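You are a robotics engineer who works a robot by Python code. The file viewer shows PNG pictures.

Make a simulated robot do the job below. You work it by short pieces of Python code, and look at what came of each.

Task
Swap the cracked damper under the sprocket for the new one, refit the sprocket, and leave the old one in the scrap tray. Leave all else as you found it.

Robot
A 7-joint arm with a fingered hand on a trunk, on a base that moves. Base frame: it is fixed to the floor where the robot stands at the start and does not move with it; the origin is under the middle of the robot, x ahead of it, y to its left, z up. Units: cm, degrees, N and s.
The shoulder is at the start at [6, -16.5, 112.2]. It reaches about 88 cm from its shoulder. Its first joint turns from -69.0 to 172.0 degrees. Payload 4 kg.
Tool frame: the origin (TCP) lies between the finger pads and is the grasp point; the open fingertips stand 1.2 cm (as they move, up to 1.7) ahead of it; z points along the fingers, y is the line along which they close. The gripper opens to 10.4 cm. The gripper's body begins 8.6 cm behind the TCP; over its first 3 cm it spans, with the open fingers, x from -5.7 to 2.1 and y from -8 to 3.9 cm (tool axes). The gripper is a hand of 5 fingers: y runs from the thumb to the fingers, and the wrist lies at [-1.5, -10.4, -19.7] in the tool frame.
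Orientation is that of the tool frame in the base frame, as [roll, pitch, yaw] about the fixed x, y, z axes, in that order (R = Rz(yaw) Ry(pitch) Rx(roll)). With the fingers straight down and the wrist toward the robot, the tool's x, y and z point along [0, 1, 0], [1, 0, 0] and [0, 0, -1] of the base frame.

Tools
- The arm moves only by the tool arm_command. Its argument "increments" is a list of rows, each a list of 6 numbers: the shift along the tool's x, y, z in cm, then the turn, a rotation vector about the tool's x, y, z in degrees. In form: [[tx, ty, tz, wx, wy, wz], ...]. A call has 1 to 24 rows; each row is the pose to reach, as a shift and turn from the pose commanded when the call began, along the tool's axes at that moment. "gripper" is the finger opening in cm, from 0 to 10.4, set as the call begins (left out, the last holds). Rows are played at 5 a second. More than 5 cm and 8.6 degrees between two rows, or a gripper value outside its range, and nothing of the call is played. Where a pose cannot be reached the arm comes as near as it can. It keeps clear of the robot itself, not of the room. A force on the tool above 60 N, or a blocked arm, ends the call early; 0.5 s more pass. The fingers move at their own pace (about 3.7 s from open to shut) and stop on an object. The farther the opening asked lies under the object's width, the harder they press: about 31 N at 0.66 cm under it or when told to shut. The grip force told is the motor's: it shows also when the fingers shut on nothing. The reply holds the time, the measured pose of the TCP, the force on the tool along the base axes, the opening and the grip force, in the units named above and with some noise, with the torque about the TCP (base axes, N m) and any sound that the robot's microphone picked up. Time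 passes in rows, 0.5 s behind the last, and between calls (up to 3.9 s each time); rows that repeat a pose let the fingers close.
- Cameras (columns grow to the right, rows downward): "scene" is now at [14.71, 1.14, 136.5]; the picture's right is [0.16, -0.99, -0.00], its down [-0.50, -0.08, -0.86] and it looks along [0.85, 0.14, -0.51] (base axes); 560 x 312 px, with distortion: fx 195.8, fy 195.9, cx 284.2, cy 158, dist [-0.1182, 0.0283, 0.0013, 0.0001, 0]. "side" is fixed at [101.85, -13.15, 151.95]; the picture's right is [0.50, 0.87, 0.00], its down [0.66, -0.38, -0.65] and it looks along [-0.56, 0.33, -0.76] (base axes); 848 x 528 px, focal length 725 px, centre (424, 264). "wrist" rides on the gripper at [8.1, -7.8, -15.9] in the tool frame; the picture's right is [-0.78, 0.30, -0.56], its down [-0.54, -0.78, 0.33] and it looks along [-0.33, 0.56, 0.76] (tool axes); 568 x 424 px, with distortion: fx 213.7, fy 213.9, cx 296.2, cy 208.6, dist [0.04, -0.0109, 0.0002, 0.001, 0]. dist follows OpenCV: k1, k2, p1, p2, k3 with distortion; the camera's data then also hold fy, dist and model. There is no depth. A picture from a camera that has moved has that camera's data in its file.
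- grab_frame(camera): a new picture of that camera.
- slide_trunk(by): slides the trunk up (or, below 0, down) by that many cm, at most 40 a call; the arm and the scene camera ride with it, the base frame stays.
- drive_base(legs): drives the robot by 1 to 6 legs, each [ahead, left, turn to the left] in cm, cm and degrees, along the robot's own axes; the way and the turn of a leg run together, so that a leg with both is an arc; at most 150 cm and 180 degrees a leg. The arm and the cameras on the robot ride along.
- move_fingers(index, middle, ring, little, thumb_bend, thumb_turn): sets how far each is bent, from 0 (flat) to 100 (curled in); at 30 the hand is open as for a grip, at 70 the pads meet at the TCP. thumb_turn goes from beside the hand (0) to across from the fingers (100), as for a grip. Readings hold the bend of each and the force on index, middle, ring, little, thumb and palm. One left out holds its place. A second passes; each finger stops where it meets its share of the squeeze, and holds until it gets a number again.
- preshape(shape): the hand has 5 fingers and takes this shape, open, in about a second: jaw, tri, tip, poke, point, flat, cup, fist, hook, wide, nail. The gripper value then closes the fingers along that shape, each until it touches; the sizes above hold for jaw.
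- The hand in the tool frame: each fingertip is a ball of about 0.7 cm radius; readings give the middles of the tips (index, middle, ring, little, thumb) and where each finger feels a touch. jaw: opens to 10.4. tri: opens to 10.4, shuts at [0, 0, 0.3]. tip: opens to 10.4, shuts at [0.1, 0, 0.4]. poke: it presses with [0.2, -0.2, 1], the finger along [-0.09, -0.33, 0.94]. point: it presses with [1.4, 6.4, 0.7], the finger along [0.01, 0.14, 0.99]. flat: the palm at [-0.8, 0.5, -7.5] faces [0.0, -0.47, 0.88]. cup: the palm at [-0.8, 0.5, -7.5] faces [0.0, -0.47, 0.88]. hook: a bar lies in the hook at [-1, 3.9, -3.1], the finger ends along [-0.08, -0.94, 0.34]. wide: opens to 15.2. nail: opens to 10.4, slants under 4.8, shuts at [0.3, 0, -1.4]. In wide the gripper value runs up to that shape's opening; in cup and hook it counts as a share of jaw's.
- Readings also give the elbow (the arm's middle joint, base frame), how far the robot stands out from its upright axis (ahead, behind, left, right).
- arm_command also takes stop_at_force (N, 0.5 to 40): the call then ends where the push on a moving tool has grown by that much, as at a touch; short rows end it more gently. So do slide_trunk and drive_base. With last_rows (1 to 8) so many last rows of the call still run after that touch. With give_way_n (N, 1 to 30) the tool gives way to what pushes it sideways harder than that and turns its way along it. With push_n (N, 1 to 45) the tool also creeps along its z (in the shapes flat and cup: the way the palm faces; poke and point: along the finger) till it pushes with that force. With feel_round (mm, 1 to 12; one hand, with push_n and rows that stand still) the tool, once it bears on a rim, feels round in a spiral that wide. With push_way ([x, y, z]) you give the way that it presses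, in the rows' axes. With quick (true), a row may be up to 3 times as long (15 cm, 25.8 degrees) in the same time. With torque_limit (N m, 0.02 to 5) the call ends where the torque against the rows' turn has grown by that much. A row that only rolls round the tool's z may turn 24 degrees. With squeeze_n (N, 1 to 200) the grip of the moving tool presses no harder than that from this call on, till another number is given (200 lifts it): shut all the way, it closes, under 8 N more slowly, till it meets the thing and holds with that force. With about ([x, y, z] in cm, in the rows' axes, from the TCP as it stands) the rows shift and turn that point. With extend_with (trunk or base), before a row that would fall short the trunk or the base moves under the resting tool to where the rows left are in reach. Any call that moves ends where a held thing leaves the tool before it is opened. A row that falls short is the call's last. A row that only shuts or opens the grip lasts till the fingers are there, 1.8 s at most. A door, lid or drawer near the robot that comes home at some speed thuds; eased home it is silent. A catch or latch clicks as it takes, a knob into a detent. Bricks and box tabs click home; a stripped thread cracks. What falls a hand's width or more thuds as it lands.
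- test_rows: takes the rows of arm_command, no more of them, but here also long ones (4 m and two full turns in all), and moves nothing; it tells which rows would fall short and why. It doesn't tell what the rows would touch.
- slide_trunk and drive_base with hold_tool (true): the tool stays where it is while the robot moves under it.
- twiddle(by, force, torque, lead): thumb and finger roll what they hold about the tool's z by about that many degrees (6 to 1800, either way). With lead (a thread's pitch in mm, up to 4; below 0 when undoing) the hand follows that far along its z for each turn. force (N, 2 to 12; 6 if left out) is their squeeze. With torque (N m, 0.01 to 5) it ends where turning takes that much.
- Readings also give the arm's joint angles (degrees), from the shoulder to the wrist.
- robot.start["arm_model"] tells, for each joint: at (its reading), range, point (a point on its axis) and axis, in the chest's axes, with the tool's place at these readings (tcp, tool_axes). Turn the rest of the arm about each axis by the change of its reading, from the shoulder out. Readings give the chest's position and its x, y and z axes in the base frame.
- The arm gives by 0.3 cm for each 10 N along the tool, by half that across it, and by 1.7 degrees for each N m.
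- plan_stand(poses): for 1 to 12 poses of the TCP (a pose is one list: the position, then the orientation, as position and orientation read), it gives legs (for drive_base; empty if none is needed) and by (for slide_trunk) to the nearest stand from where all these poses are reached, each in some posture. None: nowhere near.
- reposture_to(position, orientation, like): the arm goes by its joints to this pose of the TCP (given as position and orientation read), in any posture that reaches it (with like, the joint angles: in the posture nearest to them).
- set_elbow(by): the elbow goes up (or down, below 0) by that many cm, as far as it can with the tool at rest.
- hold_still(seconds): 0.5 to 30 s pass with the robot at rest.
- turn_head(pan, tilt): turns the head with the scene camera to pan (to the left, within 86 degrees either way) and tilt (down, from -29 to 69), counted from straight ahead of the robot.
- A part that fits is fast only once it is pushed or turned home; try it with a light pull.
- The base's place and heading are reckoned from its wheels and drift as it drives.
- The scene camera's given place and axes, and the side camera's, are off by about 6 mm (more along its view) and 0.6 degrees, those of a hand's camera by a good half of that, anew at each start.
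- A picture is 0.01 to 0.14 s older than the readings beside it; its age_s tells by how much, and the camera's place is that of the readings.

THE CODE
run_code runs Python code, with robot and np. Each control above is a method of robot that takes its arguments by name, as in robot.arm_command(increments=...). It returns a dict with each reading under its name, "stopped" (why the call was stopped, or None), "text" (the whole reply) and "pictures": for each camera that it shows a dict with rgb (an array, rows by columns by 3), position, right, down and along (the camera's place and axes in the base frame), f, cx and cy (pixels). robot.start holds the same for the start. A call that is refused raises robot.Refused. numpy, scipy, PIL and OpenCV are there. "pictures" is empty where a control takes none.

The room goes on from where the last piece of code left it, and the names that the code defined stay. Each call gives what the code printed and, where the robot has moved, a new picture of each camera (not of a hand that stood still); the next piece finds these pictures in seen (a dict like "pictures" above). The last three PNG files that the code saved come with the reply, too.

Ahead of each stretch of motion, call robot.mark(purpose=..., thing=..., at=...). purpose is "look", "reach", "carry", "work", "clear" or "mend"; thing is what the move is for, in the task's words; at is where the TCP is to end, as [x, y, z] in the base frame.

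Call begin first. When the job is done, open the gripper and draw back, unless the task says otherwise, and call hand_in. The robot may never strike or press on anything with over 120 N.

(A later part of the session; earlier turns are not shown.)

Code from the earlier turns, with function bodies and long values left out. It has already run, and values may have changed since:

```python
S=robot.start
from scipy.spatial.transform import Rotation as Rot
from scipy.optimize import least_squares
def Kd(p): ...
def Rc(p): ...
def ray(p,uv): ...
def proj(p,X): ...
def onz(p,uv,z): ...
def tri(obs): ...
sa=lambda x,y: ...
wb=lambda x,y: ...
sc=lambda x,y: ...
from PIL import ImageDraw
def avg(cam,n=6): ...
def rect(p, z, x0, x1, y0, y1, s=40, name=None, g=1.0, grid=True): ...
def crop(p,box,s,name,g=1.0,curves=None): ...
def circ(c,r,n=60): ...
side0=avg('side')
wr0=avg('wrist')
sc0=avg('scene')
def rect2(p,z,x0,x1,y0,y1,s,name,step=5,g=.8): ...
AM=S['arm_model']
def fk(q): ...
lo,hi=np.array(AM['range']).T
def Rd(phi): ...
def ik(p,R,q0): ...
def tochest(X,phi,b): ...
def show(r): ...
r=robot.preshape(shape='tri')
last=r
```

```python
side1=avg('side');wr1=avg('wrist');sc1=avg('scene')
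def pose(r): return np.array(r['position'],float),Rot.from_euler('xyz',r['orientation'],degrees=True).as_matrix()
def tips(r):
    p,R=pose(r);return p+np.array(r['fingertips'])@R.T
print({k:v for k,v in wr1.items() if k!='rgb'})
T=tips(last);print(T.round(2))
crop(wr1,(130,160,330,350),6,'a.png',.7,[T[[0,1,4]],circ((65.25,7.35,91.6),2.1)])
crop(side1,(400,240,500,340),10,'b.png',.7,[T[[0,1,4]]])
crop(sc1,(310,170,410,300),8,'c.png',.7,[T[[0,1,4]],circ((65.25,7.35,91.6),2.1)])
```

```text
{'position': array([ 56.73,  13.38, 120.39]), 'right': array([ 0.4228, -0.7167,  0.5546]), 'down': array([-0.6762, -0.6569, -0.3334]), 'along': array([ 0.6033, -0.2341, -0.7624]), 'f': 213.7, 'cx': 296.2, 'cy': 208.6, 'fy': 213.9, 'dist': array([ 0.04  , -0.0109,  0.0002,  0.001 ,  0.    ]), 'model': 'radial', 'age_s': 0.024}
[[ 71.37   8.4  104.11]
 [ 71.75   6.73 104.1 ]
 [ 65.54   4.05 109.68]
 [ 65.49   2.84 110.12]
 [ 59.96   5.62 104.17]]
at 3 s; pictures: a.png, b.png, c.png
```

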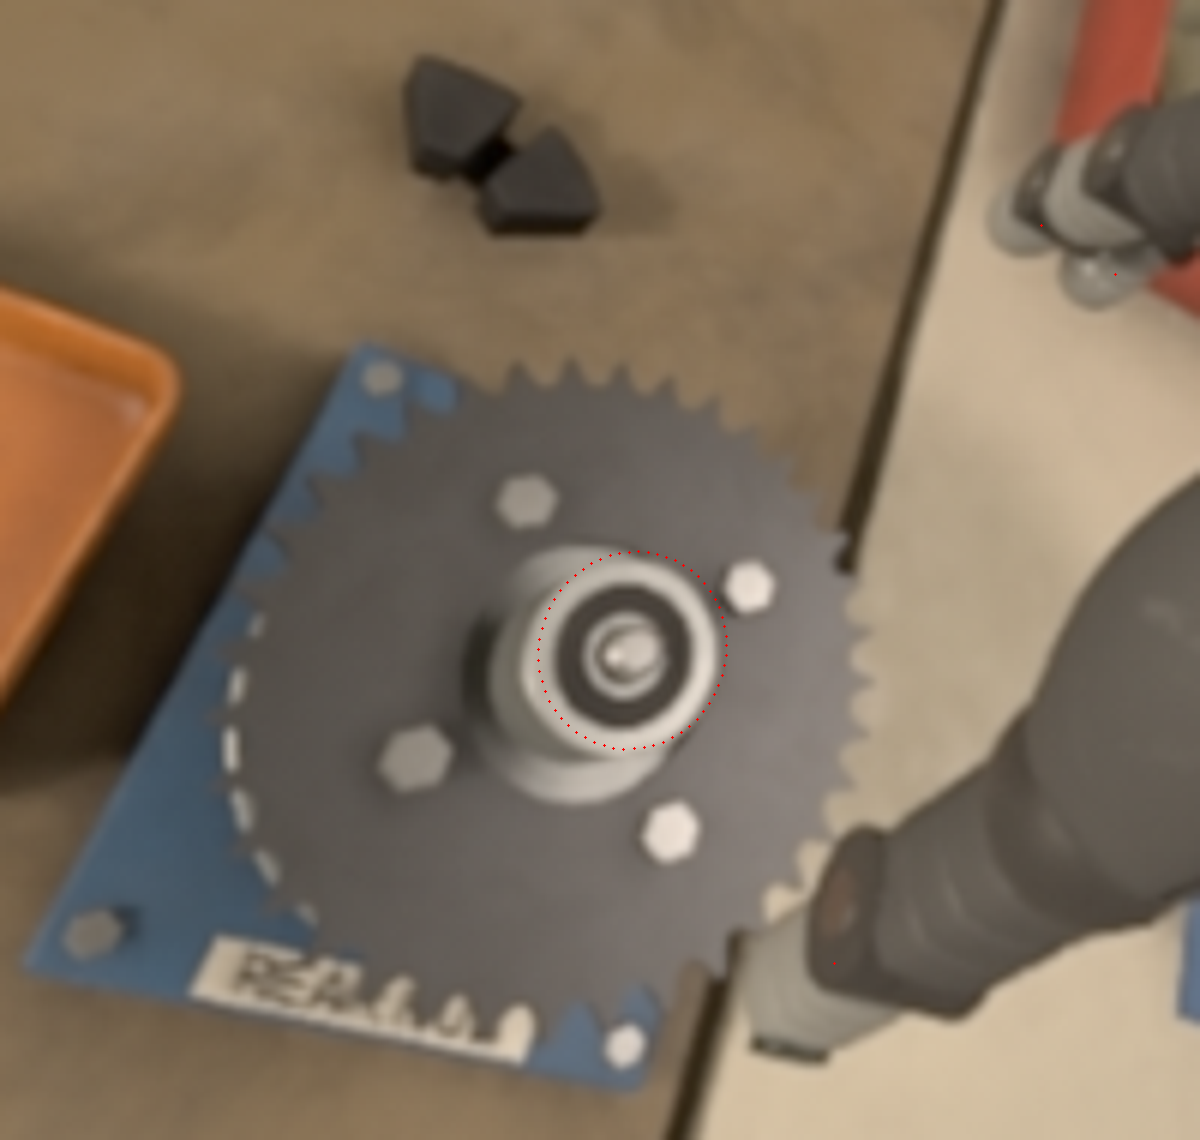

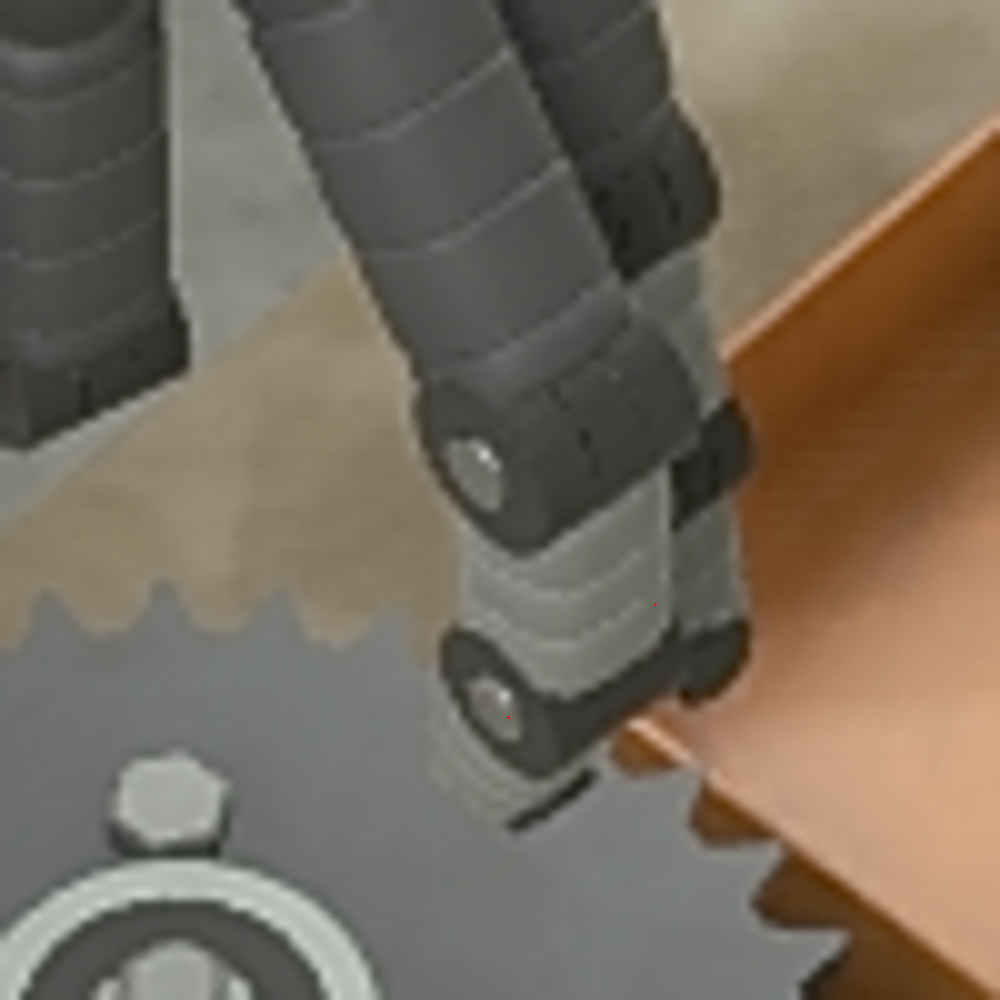

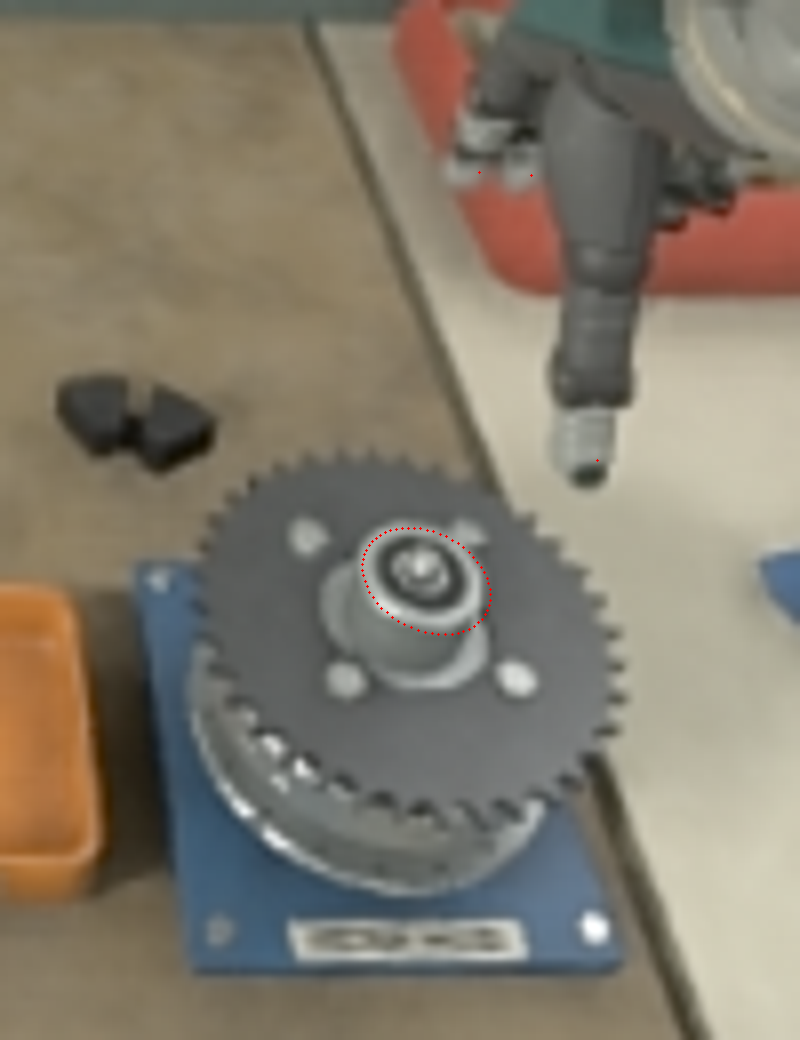

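```python
from scipy.spatial.transform import Slerp
def now(n=3):
    rs=[robot.grab_frame(camera='scene') for i in range(n)]
    if 'position' not in rs[0]: return pose(last)
    return np.mean([r['position'] for r in rs],0),Rot.from_euler('xyz',[r['orientation'] for r in rs],degrees=True).mean().as_matrix()
def brief(r):
    for k in r:
        if k in ('text','pictures','elbow','trunk travel left (down, up)','robot x, y, heading','stands out','chest position','chest axes','head pan, tilt','shape'): continue
        print(k,':',r[k],end=' | ')
    print()
def mkrows(p0,R0,poses):
    return [[float(x) for x in np.r_[R0.T@(np.array(p)-p0),Rot.from_matrix(R0.T@R).as_rotvec(degrees=True)]] for p,R in poses]
def path(p0,R0,way,v=3.,w=7.):
    out=[];p,R=p0,R0
    for wp in way:
        p1,R1=np.array(wp[0],float),wp[1]; vv=wp[2] if len(wp)>2 else v
        rv=Rot.from_matrix(R.T@R1).as_rotvec()
        n=max(1,int(np.ceil(max(np.linalg.norm(p1-p)/vv,np.degrees(np.linalg.norm(rv))/w))))
        for i in range(1,n+1): out.append((p+(p1-p)*i/n,R@Rot.from_rotvec(rv*i/n).as_matrix()))
        p,R=p1,R1
    return out
def go(way,v=3.,w=7.,**kw):
    global last
    p0,R0=now()
    rows=mkrows(p0,R0,path(p0,R0,way,v,w))
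    last=robot.arm_command(increments=rows,**kw);brief(last);return last
print(robot.grab_frame(camera='scene').keys())
robot.mark(purpose='reach',thing='sprocket',at=[65.2,7.35,91.2])
go([((65.2,7.35,94.5),Rd(17))],v=2,gripper=6.2)
side2=avg('side');wr2=avg('wrist');sc2=avg('scene');r2=last
T=tips(last);print(T.round(2))
crop(wr2,(170,150,370,350),6,'a.png',.7,[T[[0,1,4]],circ((65.2,7.35,91.6),2.1)])
crop(side2,(360,260,480,380),9,'b.png',.7,[T[[0,1,4]]])
crop(sc2,(310,190,410,300),8,'c.png',.7,[T[[0,1,4]],circ((65.2,7.35,91.6),2.1)])
```

```text
dict_keys(['stopped', 'text', 'taken', 'pictures'])
stopped : None | time : 5.0 | position : [65.17, 7.51, 94.54] | orientation : [-179.8, -0.1, 107.0] | ft_force : [-0.1, -0.3, 0.1] | ft_torque : [0.0, -0.04, 0.04] | finger_gap : 6.12 | finger_force : 0.0 | bend : [46.0, 46.0, 95.0, 96.0, 47.0, 100.0] | finger forces : [0.0, 0.0, 0.0, 0.1, 0.0, 0.0] | fingertips : [[0.93, 3.76, 0.37], [-0.85, 3.79, 0.45], [-2.53, -0.73, -5.51], [-3.63, -0.78, -6.1], [-0.01, -3.93, 0.32]] | joint angles : [93.9, 60.7, -90.9, 126.8, 60.4, -72.6, 63.9] | joints allow a turn about the tool's z of : [130.0, -220.0] | 
[[ 68.49   9.5   94.16]
 [ 69.04   7.81  94.08]
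 [ 65.23   4.87 100.05]
 [ 65.51   3.81 100.64]
 [ 61.41   6.35  94.23]]
at 5 s; pictures: scene, wrist, side, a.png, b.png, c.png
```

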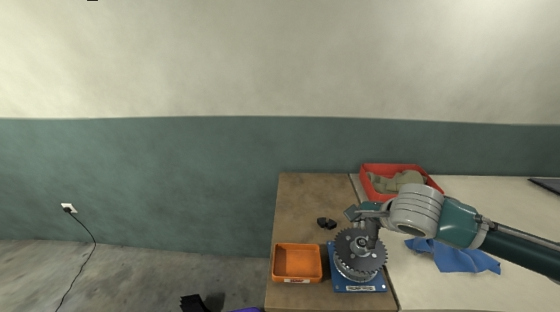

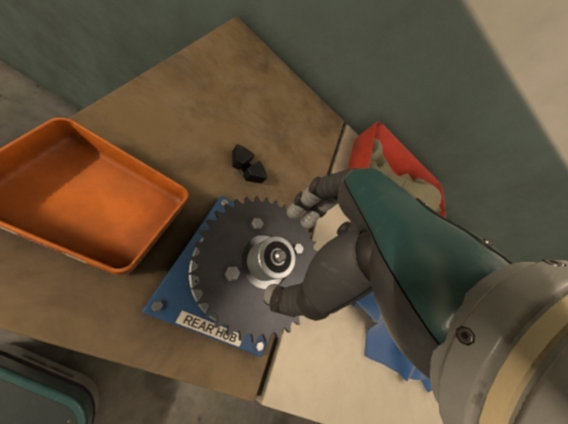

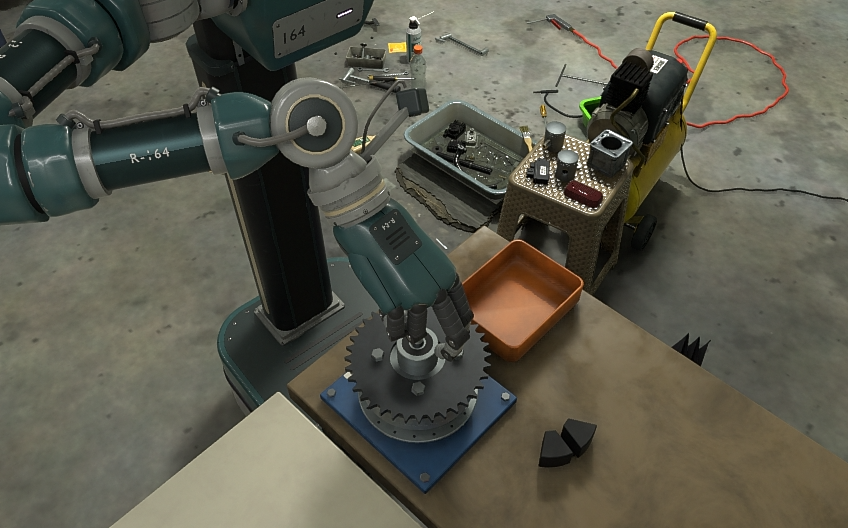

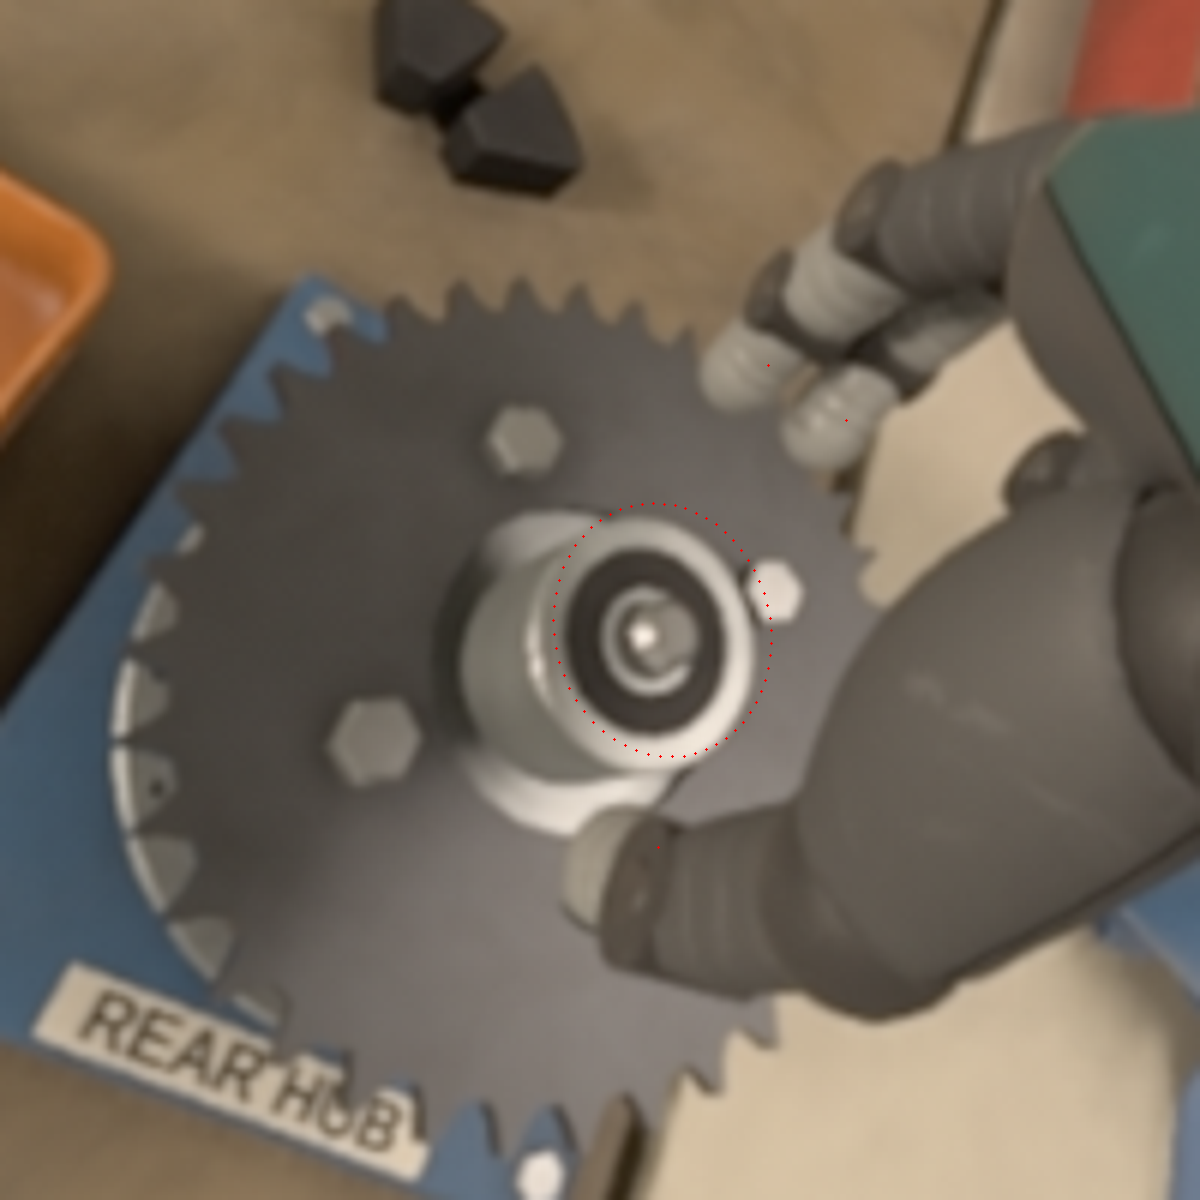

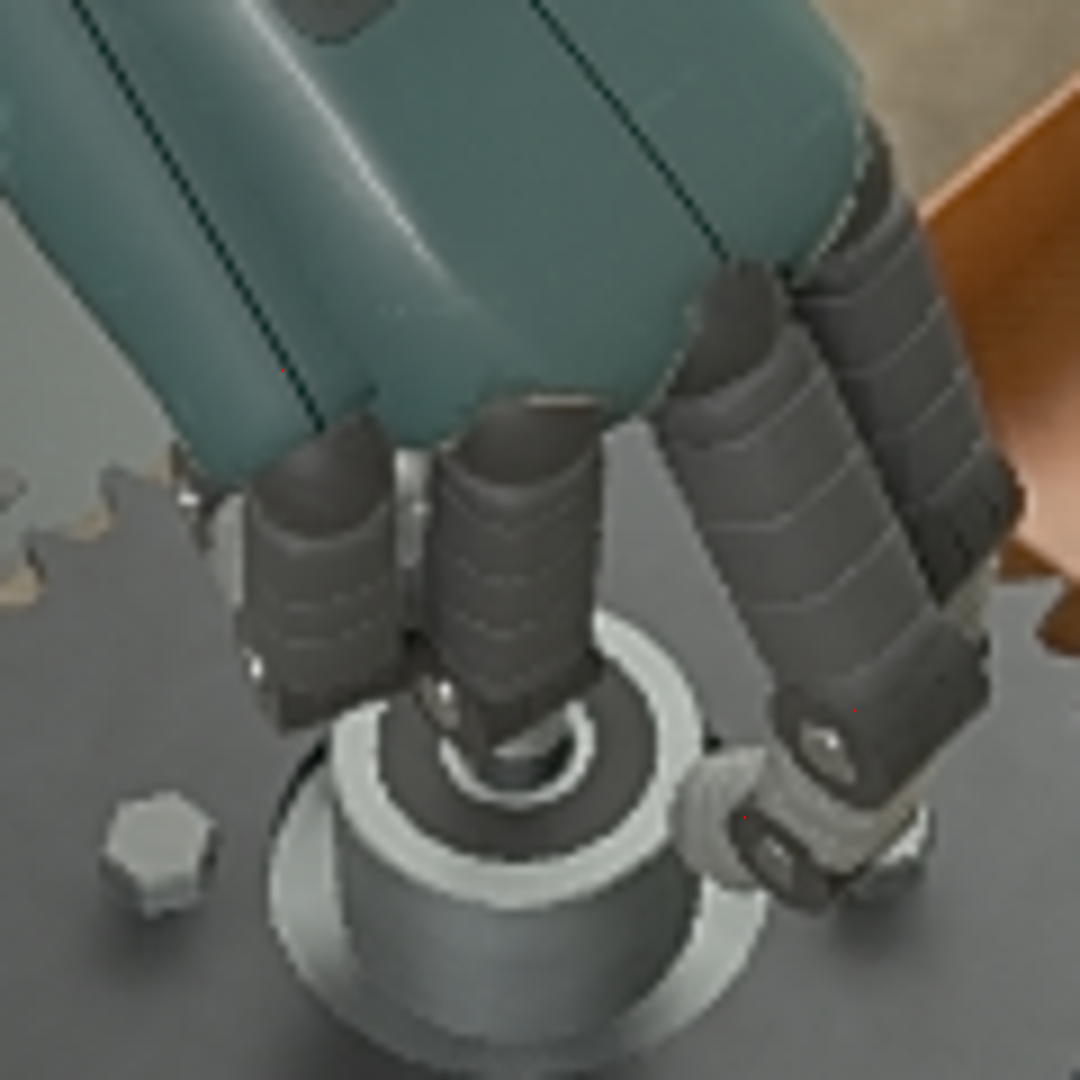

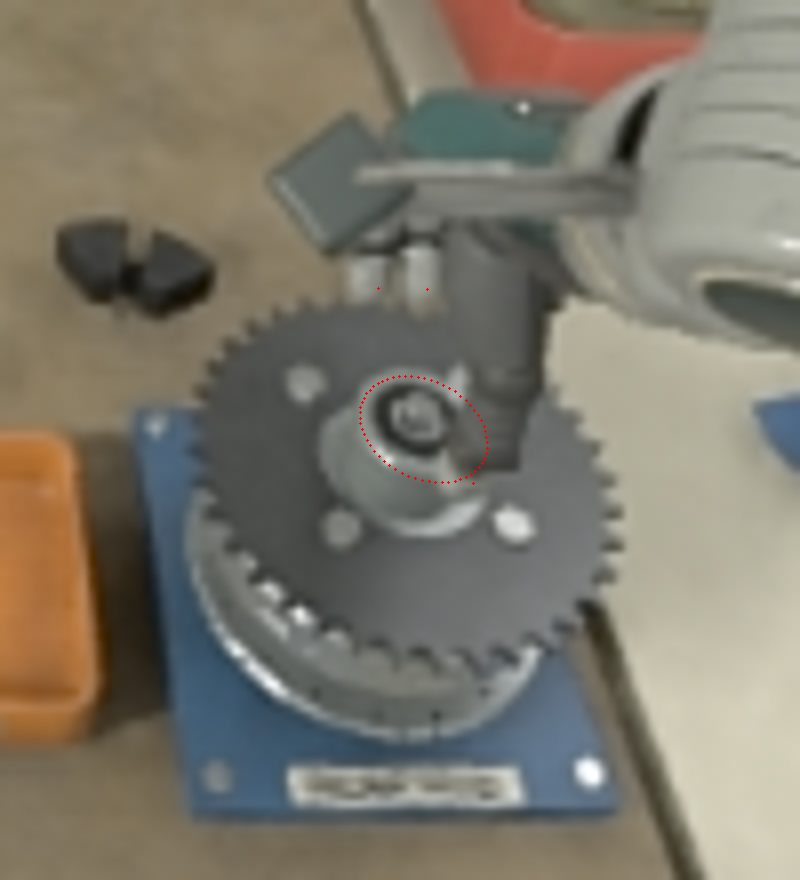

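```python
go([((65.15,7.35,91.0),Rd(17))],v=1,stop_at_force=5)
if not last['stopped']:
    last=robot.arm_command(increments=[[0]*6]*3,gripper=0);brief(last)
side3=avg('side');wr3=avg('wrist');r3=last
T=tips(last);print(T.round(2))
crop(wr3,(190,150,390,350),6,'a.png',.7,[T[[0,1,4]],circ((65.2,7.35,91.6),2.1)])
crop(side3,(360,280,480,400),9,'b.png',.7,[T[[0,1,4]]])
```

```text
stopped : None | time : 6.8 | position : [65.2, 7.22, 90.93] | orientation : [179.7, 0.2, 107.0] | ft_force : [0.4, -0.2, 0.1] | ft_torque : [0.0, 0.01, -0.01] | finger_gap : 6.12 | finger_force : 0.1 | bend : [46.0, 46.0, 95.0, 96.0, 47.0, 100.0] | finger forces : [0.0, 0.0, 0.0, 0.1, 0.0, 0.1] | fingertips : [[0.93, 3.76, 0.37], [-0.85, 3.79, 0.45], [-2.53, -0.73, -5.51], [-3.63, -0.78, -6.1], [-0.01, -3.93, 0.32]] | joint angles : [89.3, 61.0, -92.8, 127.3, 53.7, -69.9, 65.9] | joints allow a turn about the tool's z of : [110.0, -220.0] | 
stopped : None | time : 9.3 | position : [65.08, 7.38, 91.08] | orientation : [179.7, -0.1, 107.2] | ft_force : [-1.1, 1.0, 0.1] | mean force : [0.14, 0.68, 0.05] | ft_torque : [0.03, 0.0, 0.02] | finger_gap : 2.94 | finger_force : 30.8 | bend : [58.0, 56.0, 100.0, 100.0, 58.0, 100.0] | finger forces : [13.5, 15.6, 0.1, 0.1, 27.7, 0.0] | fingertips : [[1.01, 2.31, 0.4], [-0.95, 2.64, 0.4], [-2.43, -0.6, -6.23], [-3.55, -0.64, -6.91], [-0.01, -2.21, 0.22]] | touch : [[0.74, 2.0, 0.4], [-0.82, 2.25, 0.3], None, None, [-0.11, -1.85, 0.24]] | joint angles : [89.3, 61.0, -92.8, 127.3, 53.9, -69.8, 65.9] | joints allow a turn about the tool's z of : [110.0, -220.0] | 
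[[66.99  9.03 90.69]
 [67.88  7.25 90.69]
 [65.2   4.86 97.3 ]
 [65.49  3.78 97.98]
 [62.97  6.72 90.85]]
at 9 s; pictures: scene, wrist, side, a.png, b.png
```

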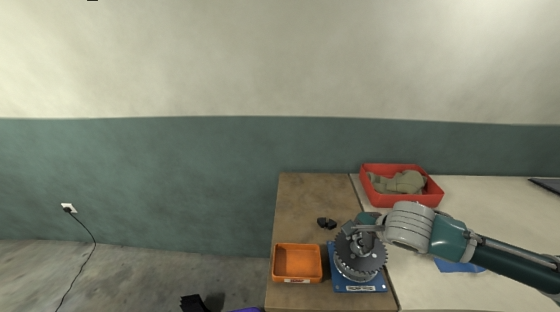

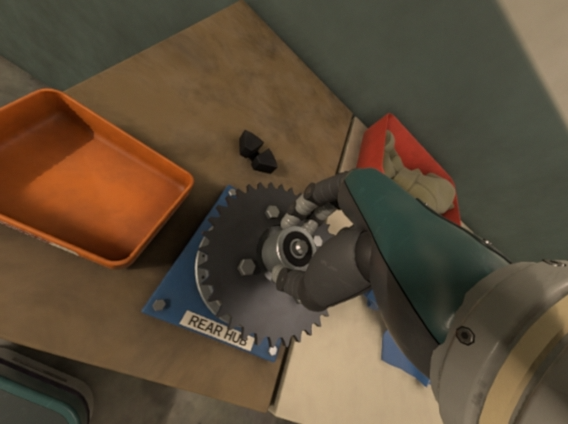

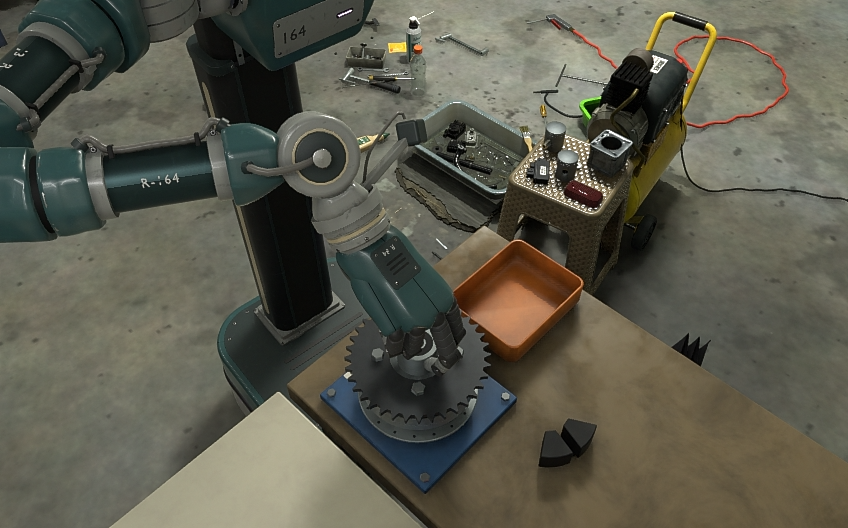

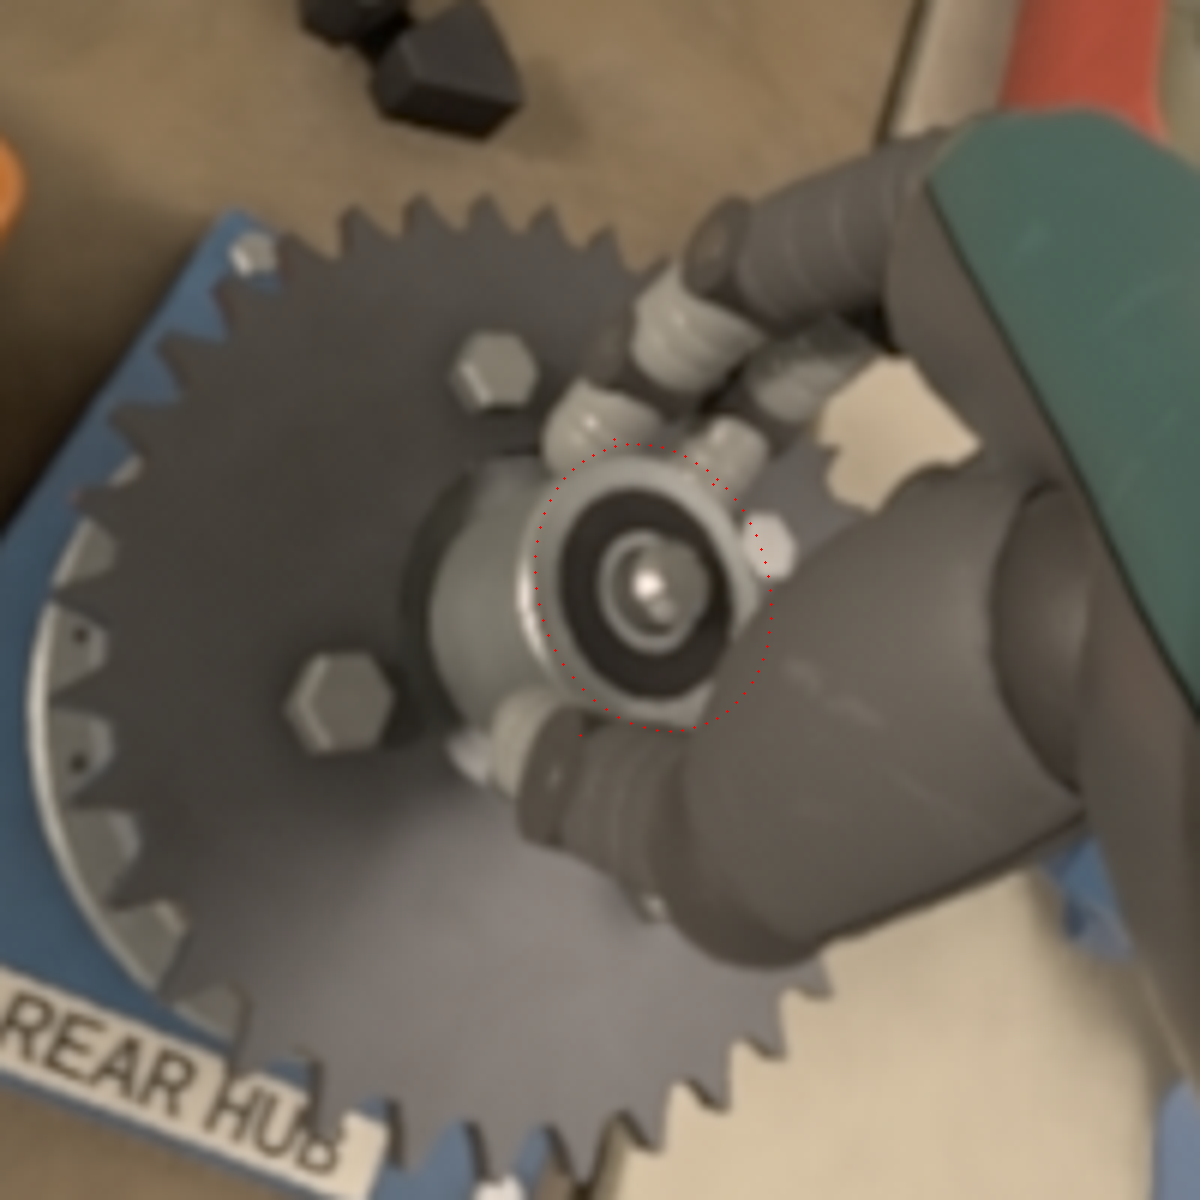

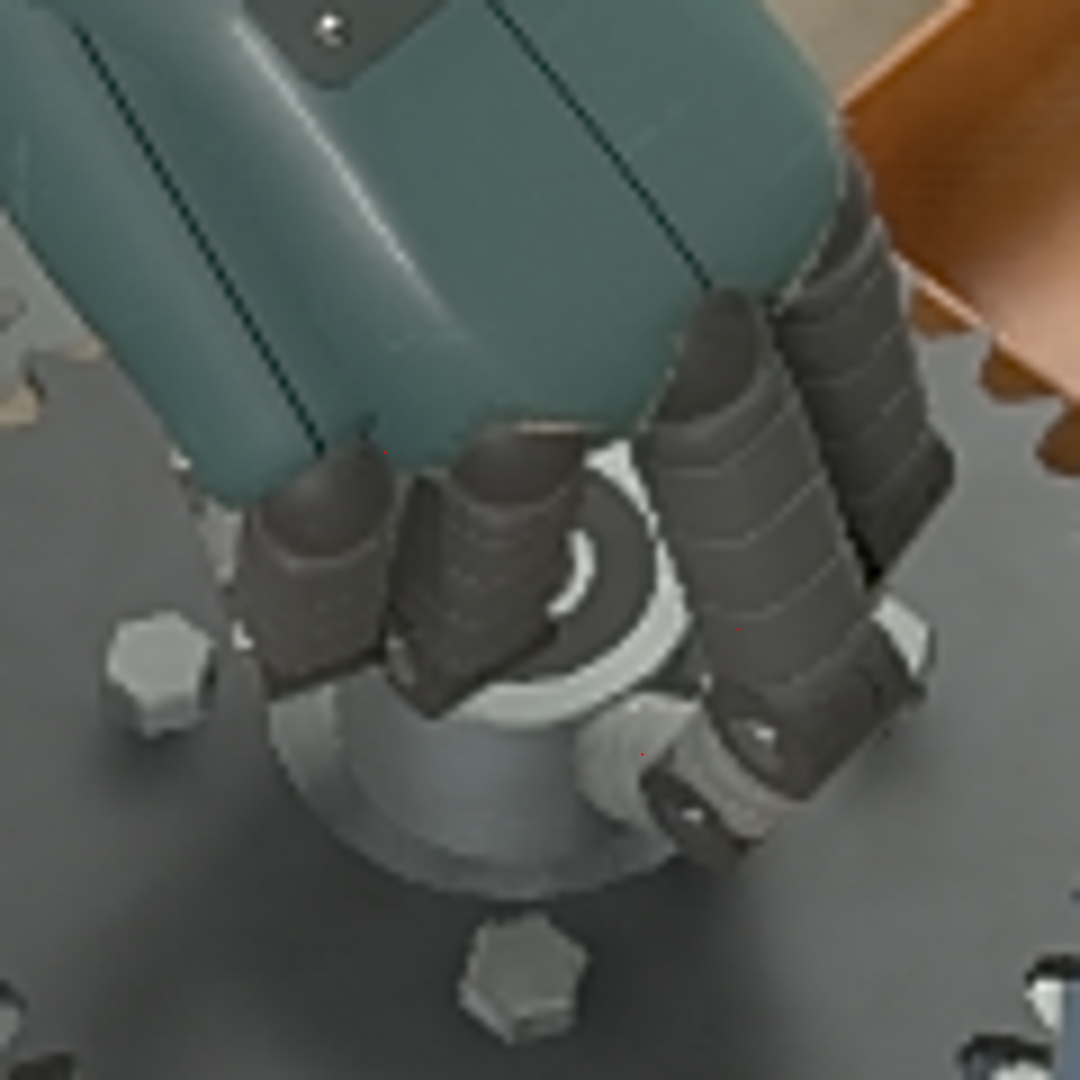

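```python
cts=[]
for r in (S,r2,r3):
    p,R=pose(r);w=r['pictures']['wrist'];cts.append((R.T@(w['position']-p),R.T@Rc(w).T));print(cts[-1][0].round(3),Rot.from_matrix(cts[-1][1]).as_rotvec(degrees=True).round(2))
ct=np.mean([c[0] for c in cts],0);cR=Rot.from_matrix([c[1] for c in cts]).mean().as_matrix()
def toolof(w):
    R=Rot.from_matrix(Rc(w).T).as_matrix()@cR.T;return w['position']-R@ct,R
for i in range(4):
    p,R=toolof(robot.grab_frame(camera='wrist')['pictures']['wrist']);print(p.round(2),Rot.from_matrix(R).as_euler('xyz',degrees=True).round(2))
def now(n=10):
    a=[toolof(robot.grab_frame(camera='wrist')['pictures']['wrist']) for i in range(n)]
    return np.mean([x[0] for x in a],0),Rot.from_matrix([x[1] for x in a]).mean().as_matrix()
def pp(p,R): print(np.round(p,2),Rot.from_matrix(R).as_euler('xyz',degrees=True).round(2))
pG,RG=now();pp(pG,RG)
robot.mark(purpose='work',thing='sprocket',at=[float(pG[0]),float(pG[1]),100.5])
go([(pG+[0,0,3],RG)],v=.5,stop_at_force=30)
```

```text
[  8.131  -7.848 -15.976] [-38.58  38.47 143.45]
Traceback (most recent call last):
  File "code10", line 4, in <module>
    p,R=pose(r);w=r['pictures']['wrist'];cts.append((R.T@(w['position']-p),R.T@Rc(w).T));print(cts[-1][0].round(3),Rot.from_matrix(cts[-1][1]).as_rotvec(degrees=True).round(2))
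                  ~~~~~~~~~~~~~^^^^^^^^^
KeyError: 'wrist'
at 9 s; pictures: none, as the robot has not moved
```

```python
ct,cR=cts[0];cR=Rot.from_matrix(cR).as_matrix()
def toolof(w):
    R=Rot.from_matrix(Rc(w).T).as_matrix()@cR.T;return w['position']-R@ct,R
def pp(p,R): print(np.round(p,2),Rot.from_matrix(R).as_euler('xyz',degrees=True).round(2))
for i in range(4):
    g=robot.grab_frame(camera='wrist');pp(*toolof(g['pictures']['wrist']))
print(g['text'],g['taken'])
for w in (wr0,wr1,wr2,wr3,seen['wrist']): pp(*toolof(w))
print(cR.T.round(3))
```

```text
[65.02  7.47 90.91] [ 1.7969e+02 -3.0000e-02  1.0689e+02]
[65.02  7.47 90.91] [ 1.7969e+02 -3.0000e-02  1.0689e+02]
[65.02  7.47 90.91] [ 1.7969e+02 -3.0000e-02  1.0689e+02]
[65.02  7.47 90.91] [ 1.7969e+02 -3.0000e-02  1.0689e+02]
taken 
[ 49.92 -15.06 104.38] [ 1.80e+02 -1.00e-01  8.98e+01]
[ 65.8    6.71 104.38] [-179.99   -0.2    99.52]
[64.94  7.59 94.45] [-179.94   -0.37  106.84]
[65.02  7.47 90.91] [ 1.7969e+02 -3.0000e-02  1.0689e+02]
[65.02  7.47 90.91] [ 1.7969e+02 -3.0000e-02  1.0689e+02]
[[-0.775  0.298 -0.557]
 [-0.537 -0.775  0.332]
 [-0.333  0.556  0.761]]
at 9 s; pictures: none, as the robot has not moved
```

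```python
np.set_printoptions(suppress=True)
pairs=[(pose(S),wr0),((np.array([65.805,6.615,104.355]),Rot.from_euler('xyz',[-179.85,-.1,99.75],degrees=True).as_matrix()),wr1),(pose(r2),wr2),(pose(r3),wr3),((np.array([65.2,7.22,90.93]),Rot.from_euler('xyz',[179.7,.2,107],degrees=True).as_matrix()),wr3)]
def refit():
    global ct,cR
    ct=np.mean([R.T@(w['position']-p) for (p,R),w in pairs],0);cR=Rot.from_matrix([R.T@Rc(w).T for (p,R),w in pairs]).mean().as_matrix()
refit();print(ct)
def now():
    w=robot.grab_frame(camera='wrist')['pictures']['wrist']
    a=toolof(w);b=pose(last)
    return (a[0]+b[0])/2,Rot.from_matrix([a[1],b[1]]).mean().as_matrix()
def go(way,v=3.,w=7.,**kw):
    global last
    p0,R0=now()
    rows=mkrows(p0,R0,path(p0,R0,way,v,w))
    last=robot.arm_command(increments=rows,**kw);brief(last)
    return last
def rows_(rows,**kw):
    global last
    last=robot.arm_command(increments=[[float(x) for x in r] for r in rows],**kw);brief(last);return last
snaps={}
def snap(n):
    snaps[n]=dict(side=avg('side'),wrist=avg('wrist'),scene=avg('scene'),r=last);pairs.append((pose(last),snaps[n]['wrist']));pp(*toolof(snaps[n]['wrist']));return snaps[n]
pG,RG=now();pp(pG,RG)
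robot.mark(purpose='work',thing='sprocket',at=[float(pG[0]),float(pG[1]),100.5])
rows_([[0,0,-.5*i,0,0,0] for i in range(1,9)],stop_at_force=30)
s=snap(4)
crop(s['wrist'],(170,150,390,370),5,'a.png',.7)
crop(s['side'],(320,260,520,460),5,'b.png',.7)
crop(s['scene'],(310,190,410,300),8,'c.png',.7)
```

```text
[  8.25079863  -7.90336287 -15.93430557]
[65.1   7.37 91.02] [179.72  -0.01 107.12]
stopped : None | time : 11.4 | position : [65.2, 7.34, 94.97] | orientation : [179.8, -0.1, 107.2] | ft_force : [0.4, 0.3, -7.8] | ft_torque : [0.04, 0.03, 0.0] | finger_gap : 2.9 | finger_force : 31.2 | bend : [58.0, 56.0, 100.0, 100.0, 58.0, 100.0] | finger forces : [12.9, 15.1, 0.0, 0.1, 26.4, 0.0] | fingertips : [[1.01, 2.31, 0.4], [-0.95, 2.64, 0.4], [-2.55, -0.52, -6.67], [-3.74, -0.5, -7.11], [-0.01, -2.21, 0.22]] | touch : [[0.7, 1.99, 0.4], [-0.9, 2.2, 0.43], None, None, [-0.1, -1.77, 0.34]] | joint angles : [96.9, 60.9, -92.2, 127.1, 62.0, -72.7, 63.7] | joints allow a turn about the tool's z of : [130.0, -220.0] | 
[65.16  7.21 95.08] [179.89   0.07 107.07]
at 11 s; pictures: scene, wrist, side, a.png, b.png, c.png
```

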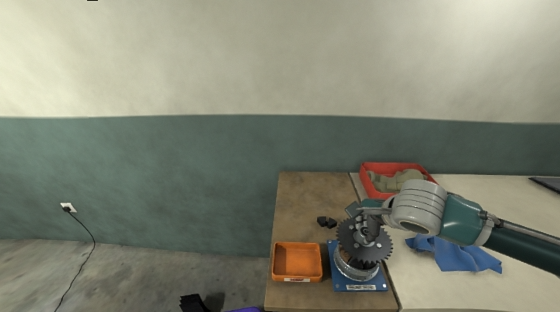

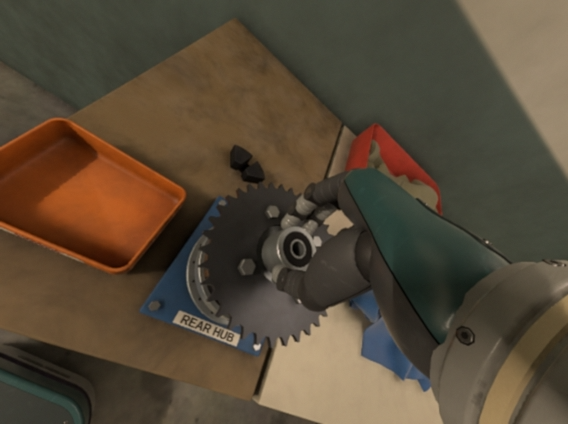

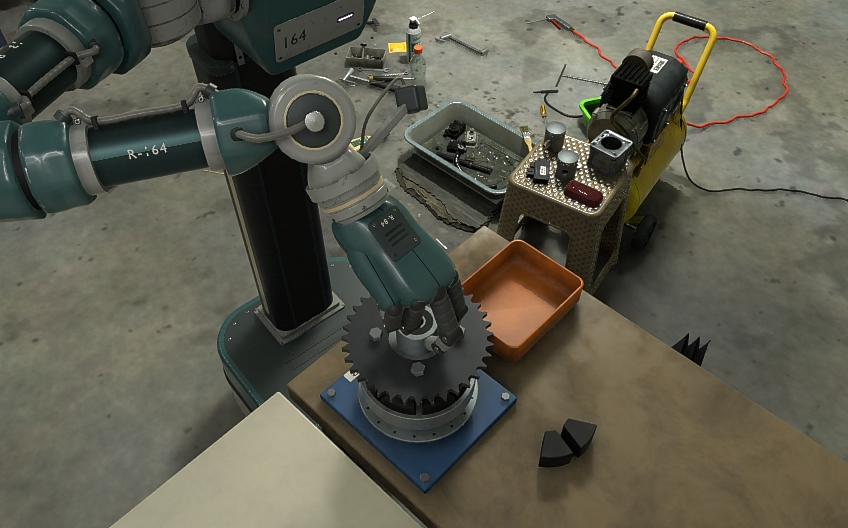

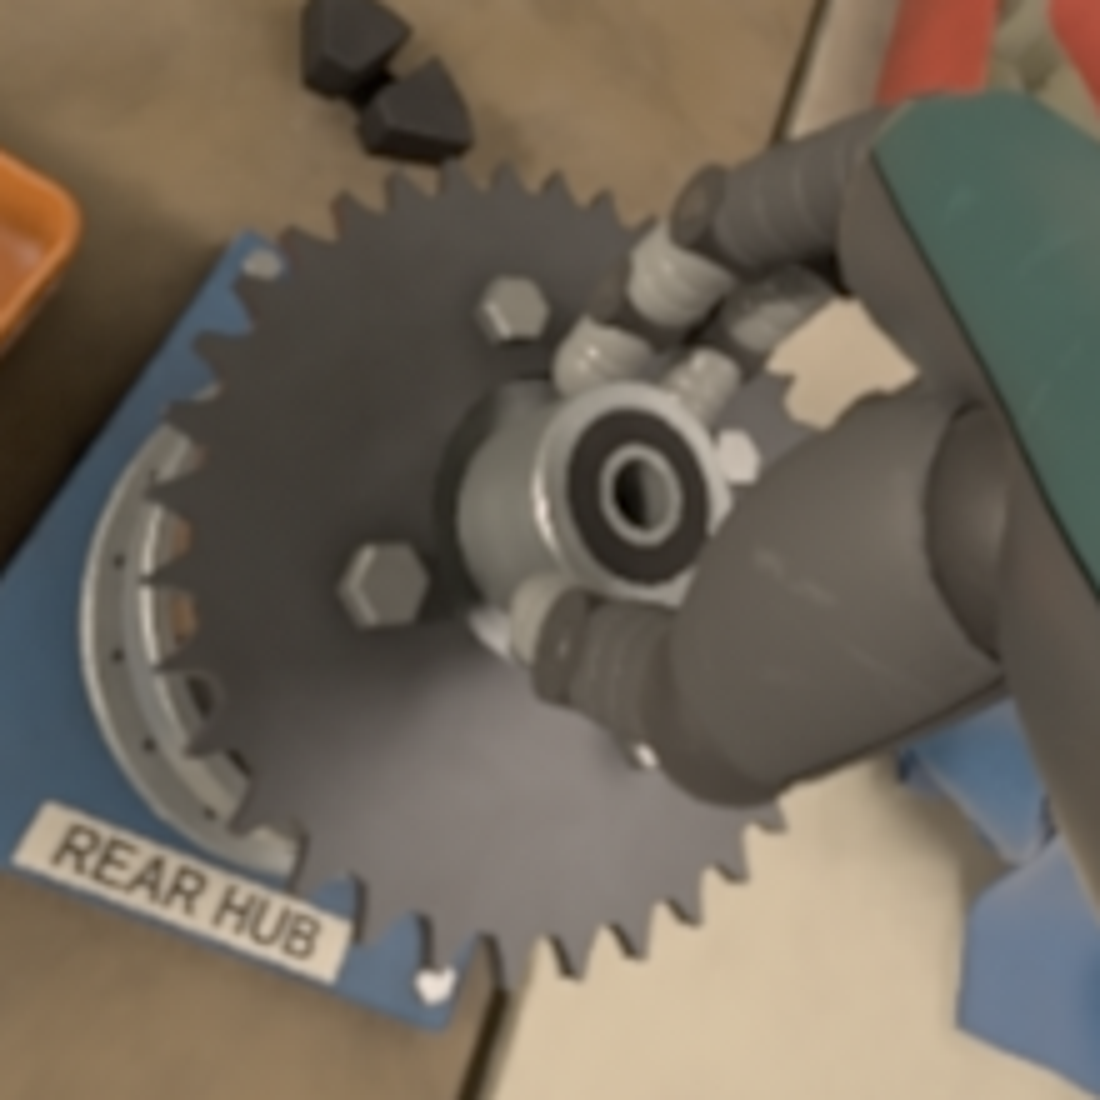

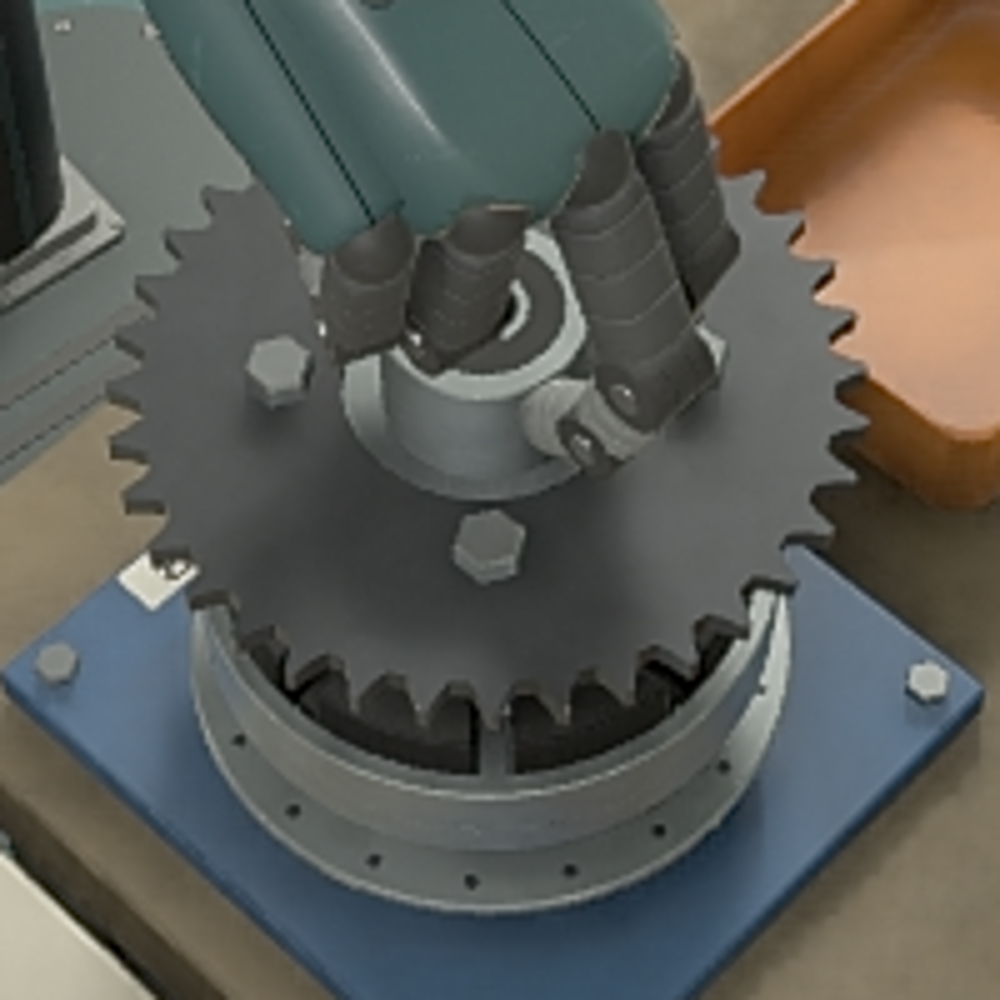

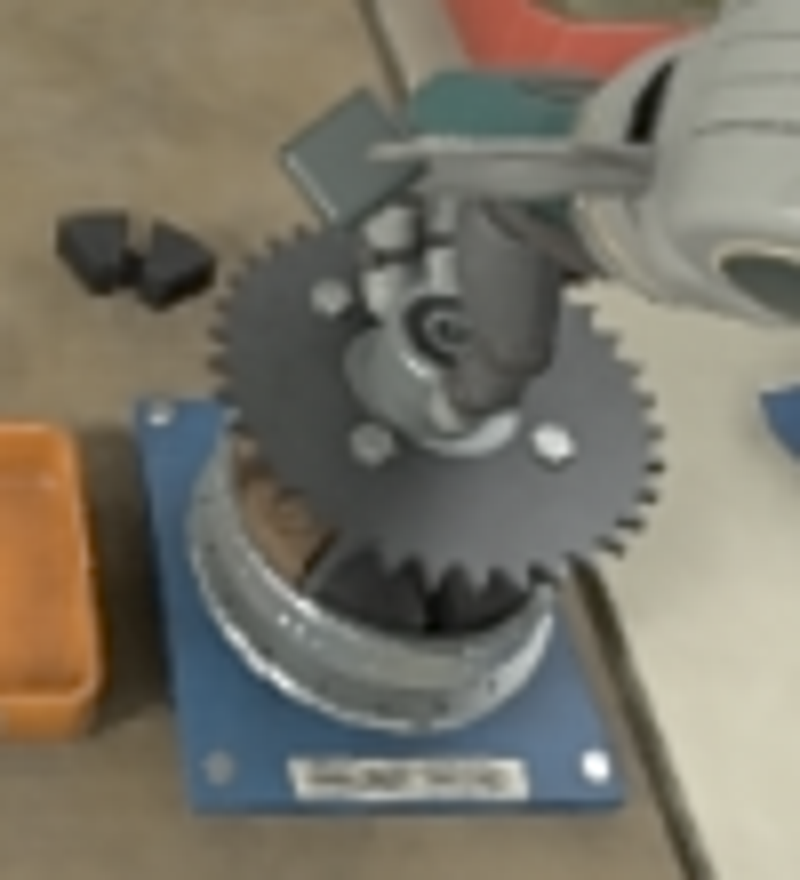

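```python
p0,R0=now()
way=[((p0[0],p0[1],101.5),R0,1.7),((69,11.2,102),R0,3),((82,24.5,99),R0,3.6),((86.3,28.8,94),R0,3),((87,29.5,88.5),R0,2)]
rows=mkrows(p0,R0,path(p0,R0,way));print(len(rows))
t=robot.test_rows(increments=rows+mkrows(p0,R0,[((87,29.5,84),R0)]));print(t)
```

```text
18
{'stopped': None, 'text': 'every row is in reach\nfingertips at the last pose, as now bent (base frame): [[88.9, 31.2, 83.6], [89.7, 29.4, 83.6], [87.2, 27.0, 90.6], [87.5, 25.9, 91.1], [84.8, 28.9, 83.7]]', 'every row is in reach': '', 'fingertips at the last pose, as now bent (base frame)': [[88.9, 31.2, 83.6], [89.7, 29.4, 83.6], [87.2, 27.0, 90.6], [87.5, 25.9, 91.1], [84.8, 28.9, 83.7]], 'pictures': {}}
at 11 s; pictures: scene, wrist, side
```

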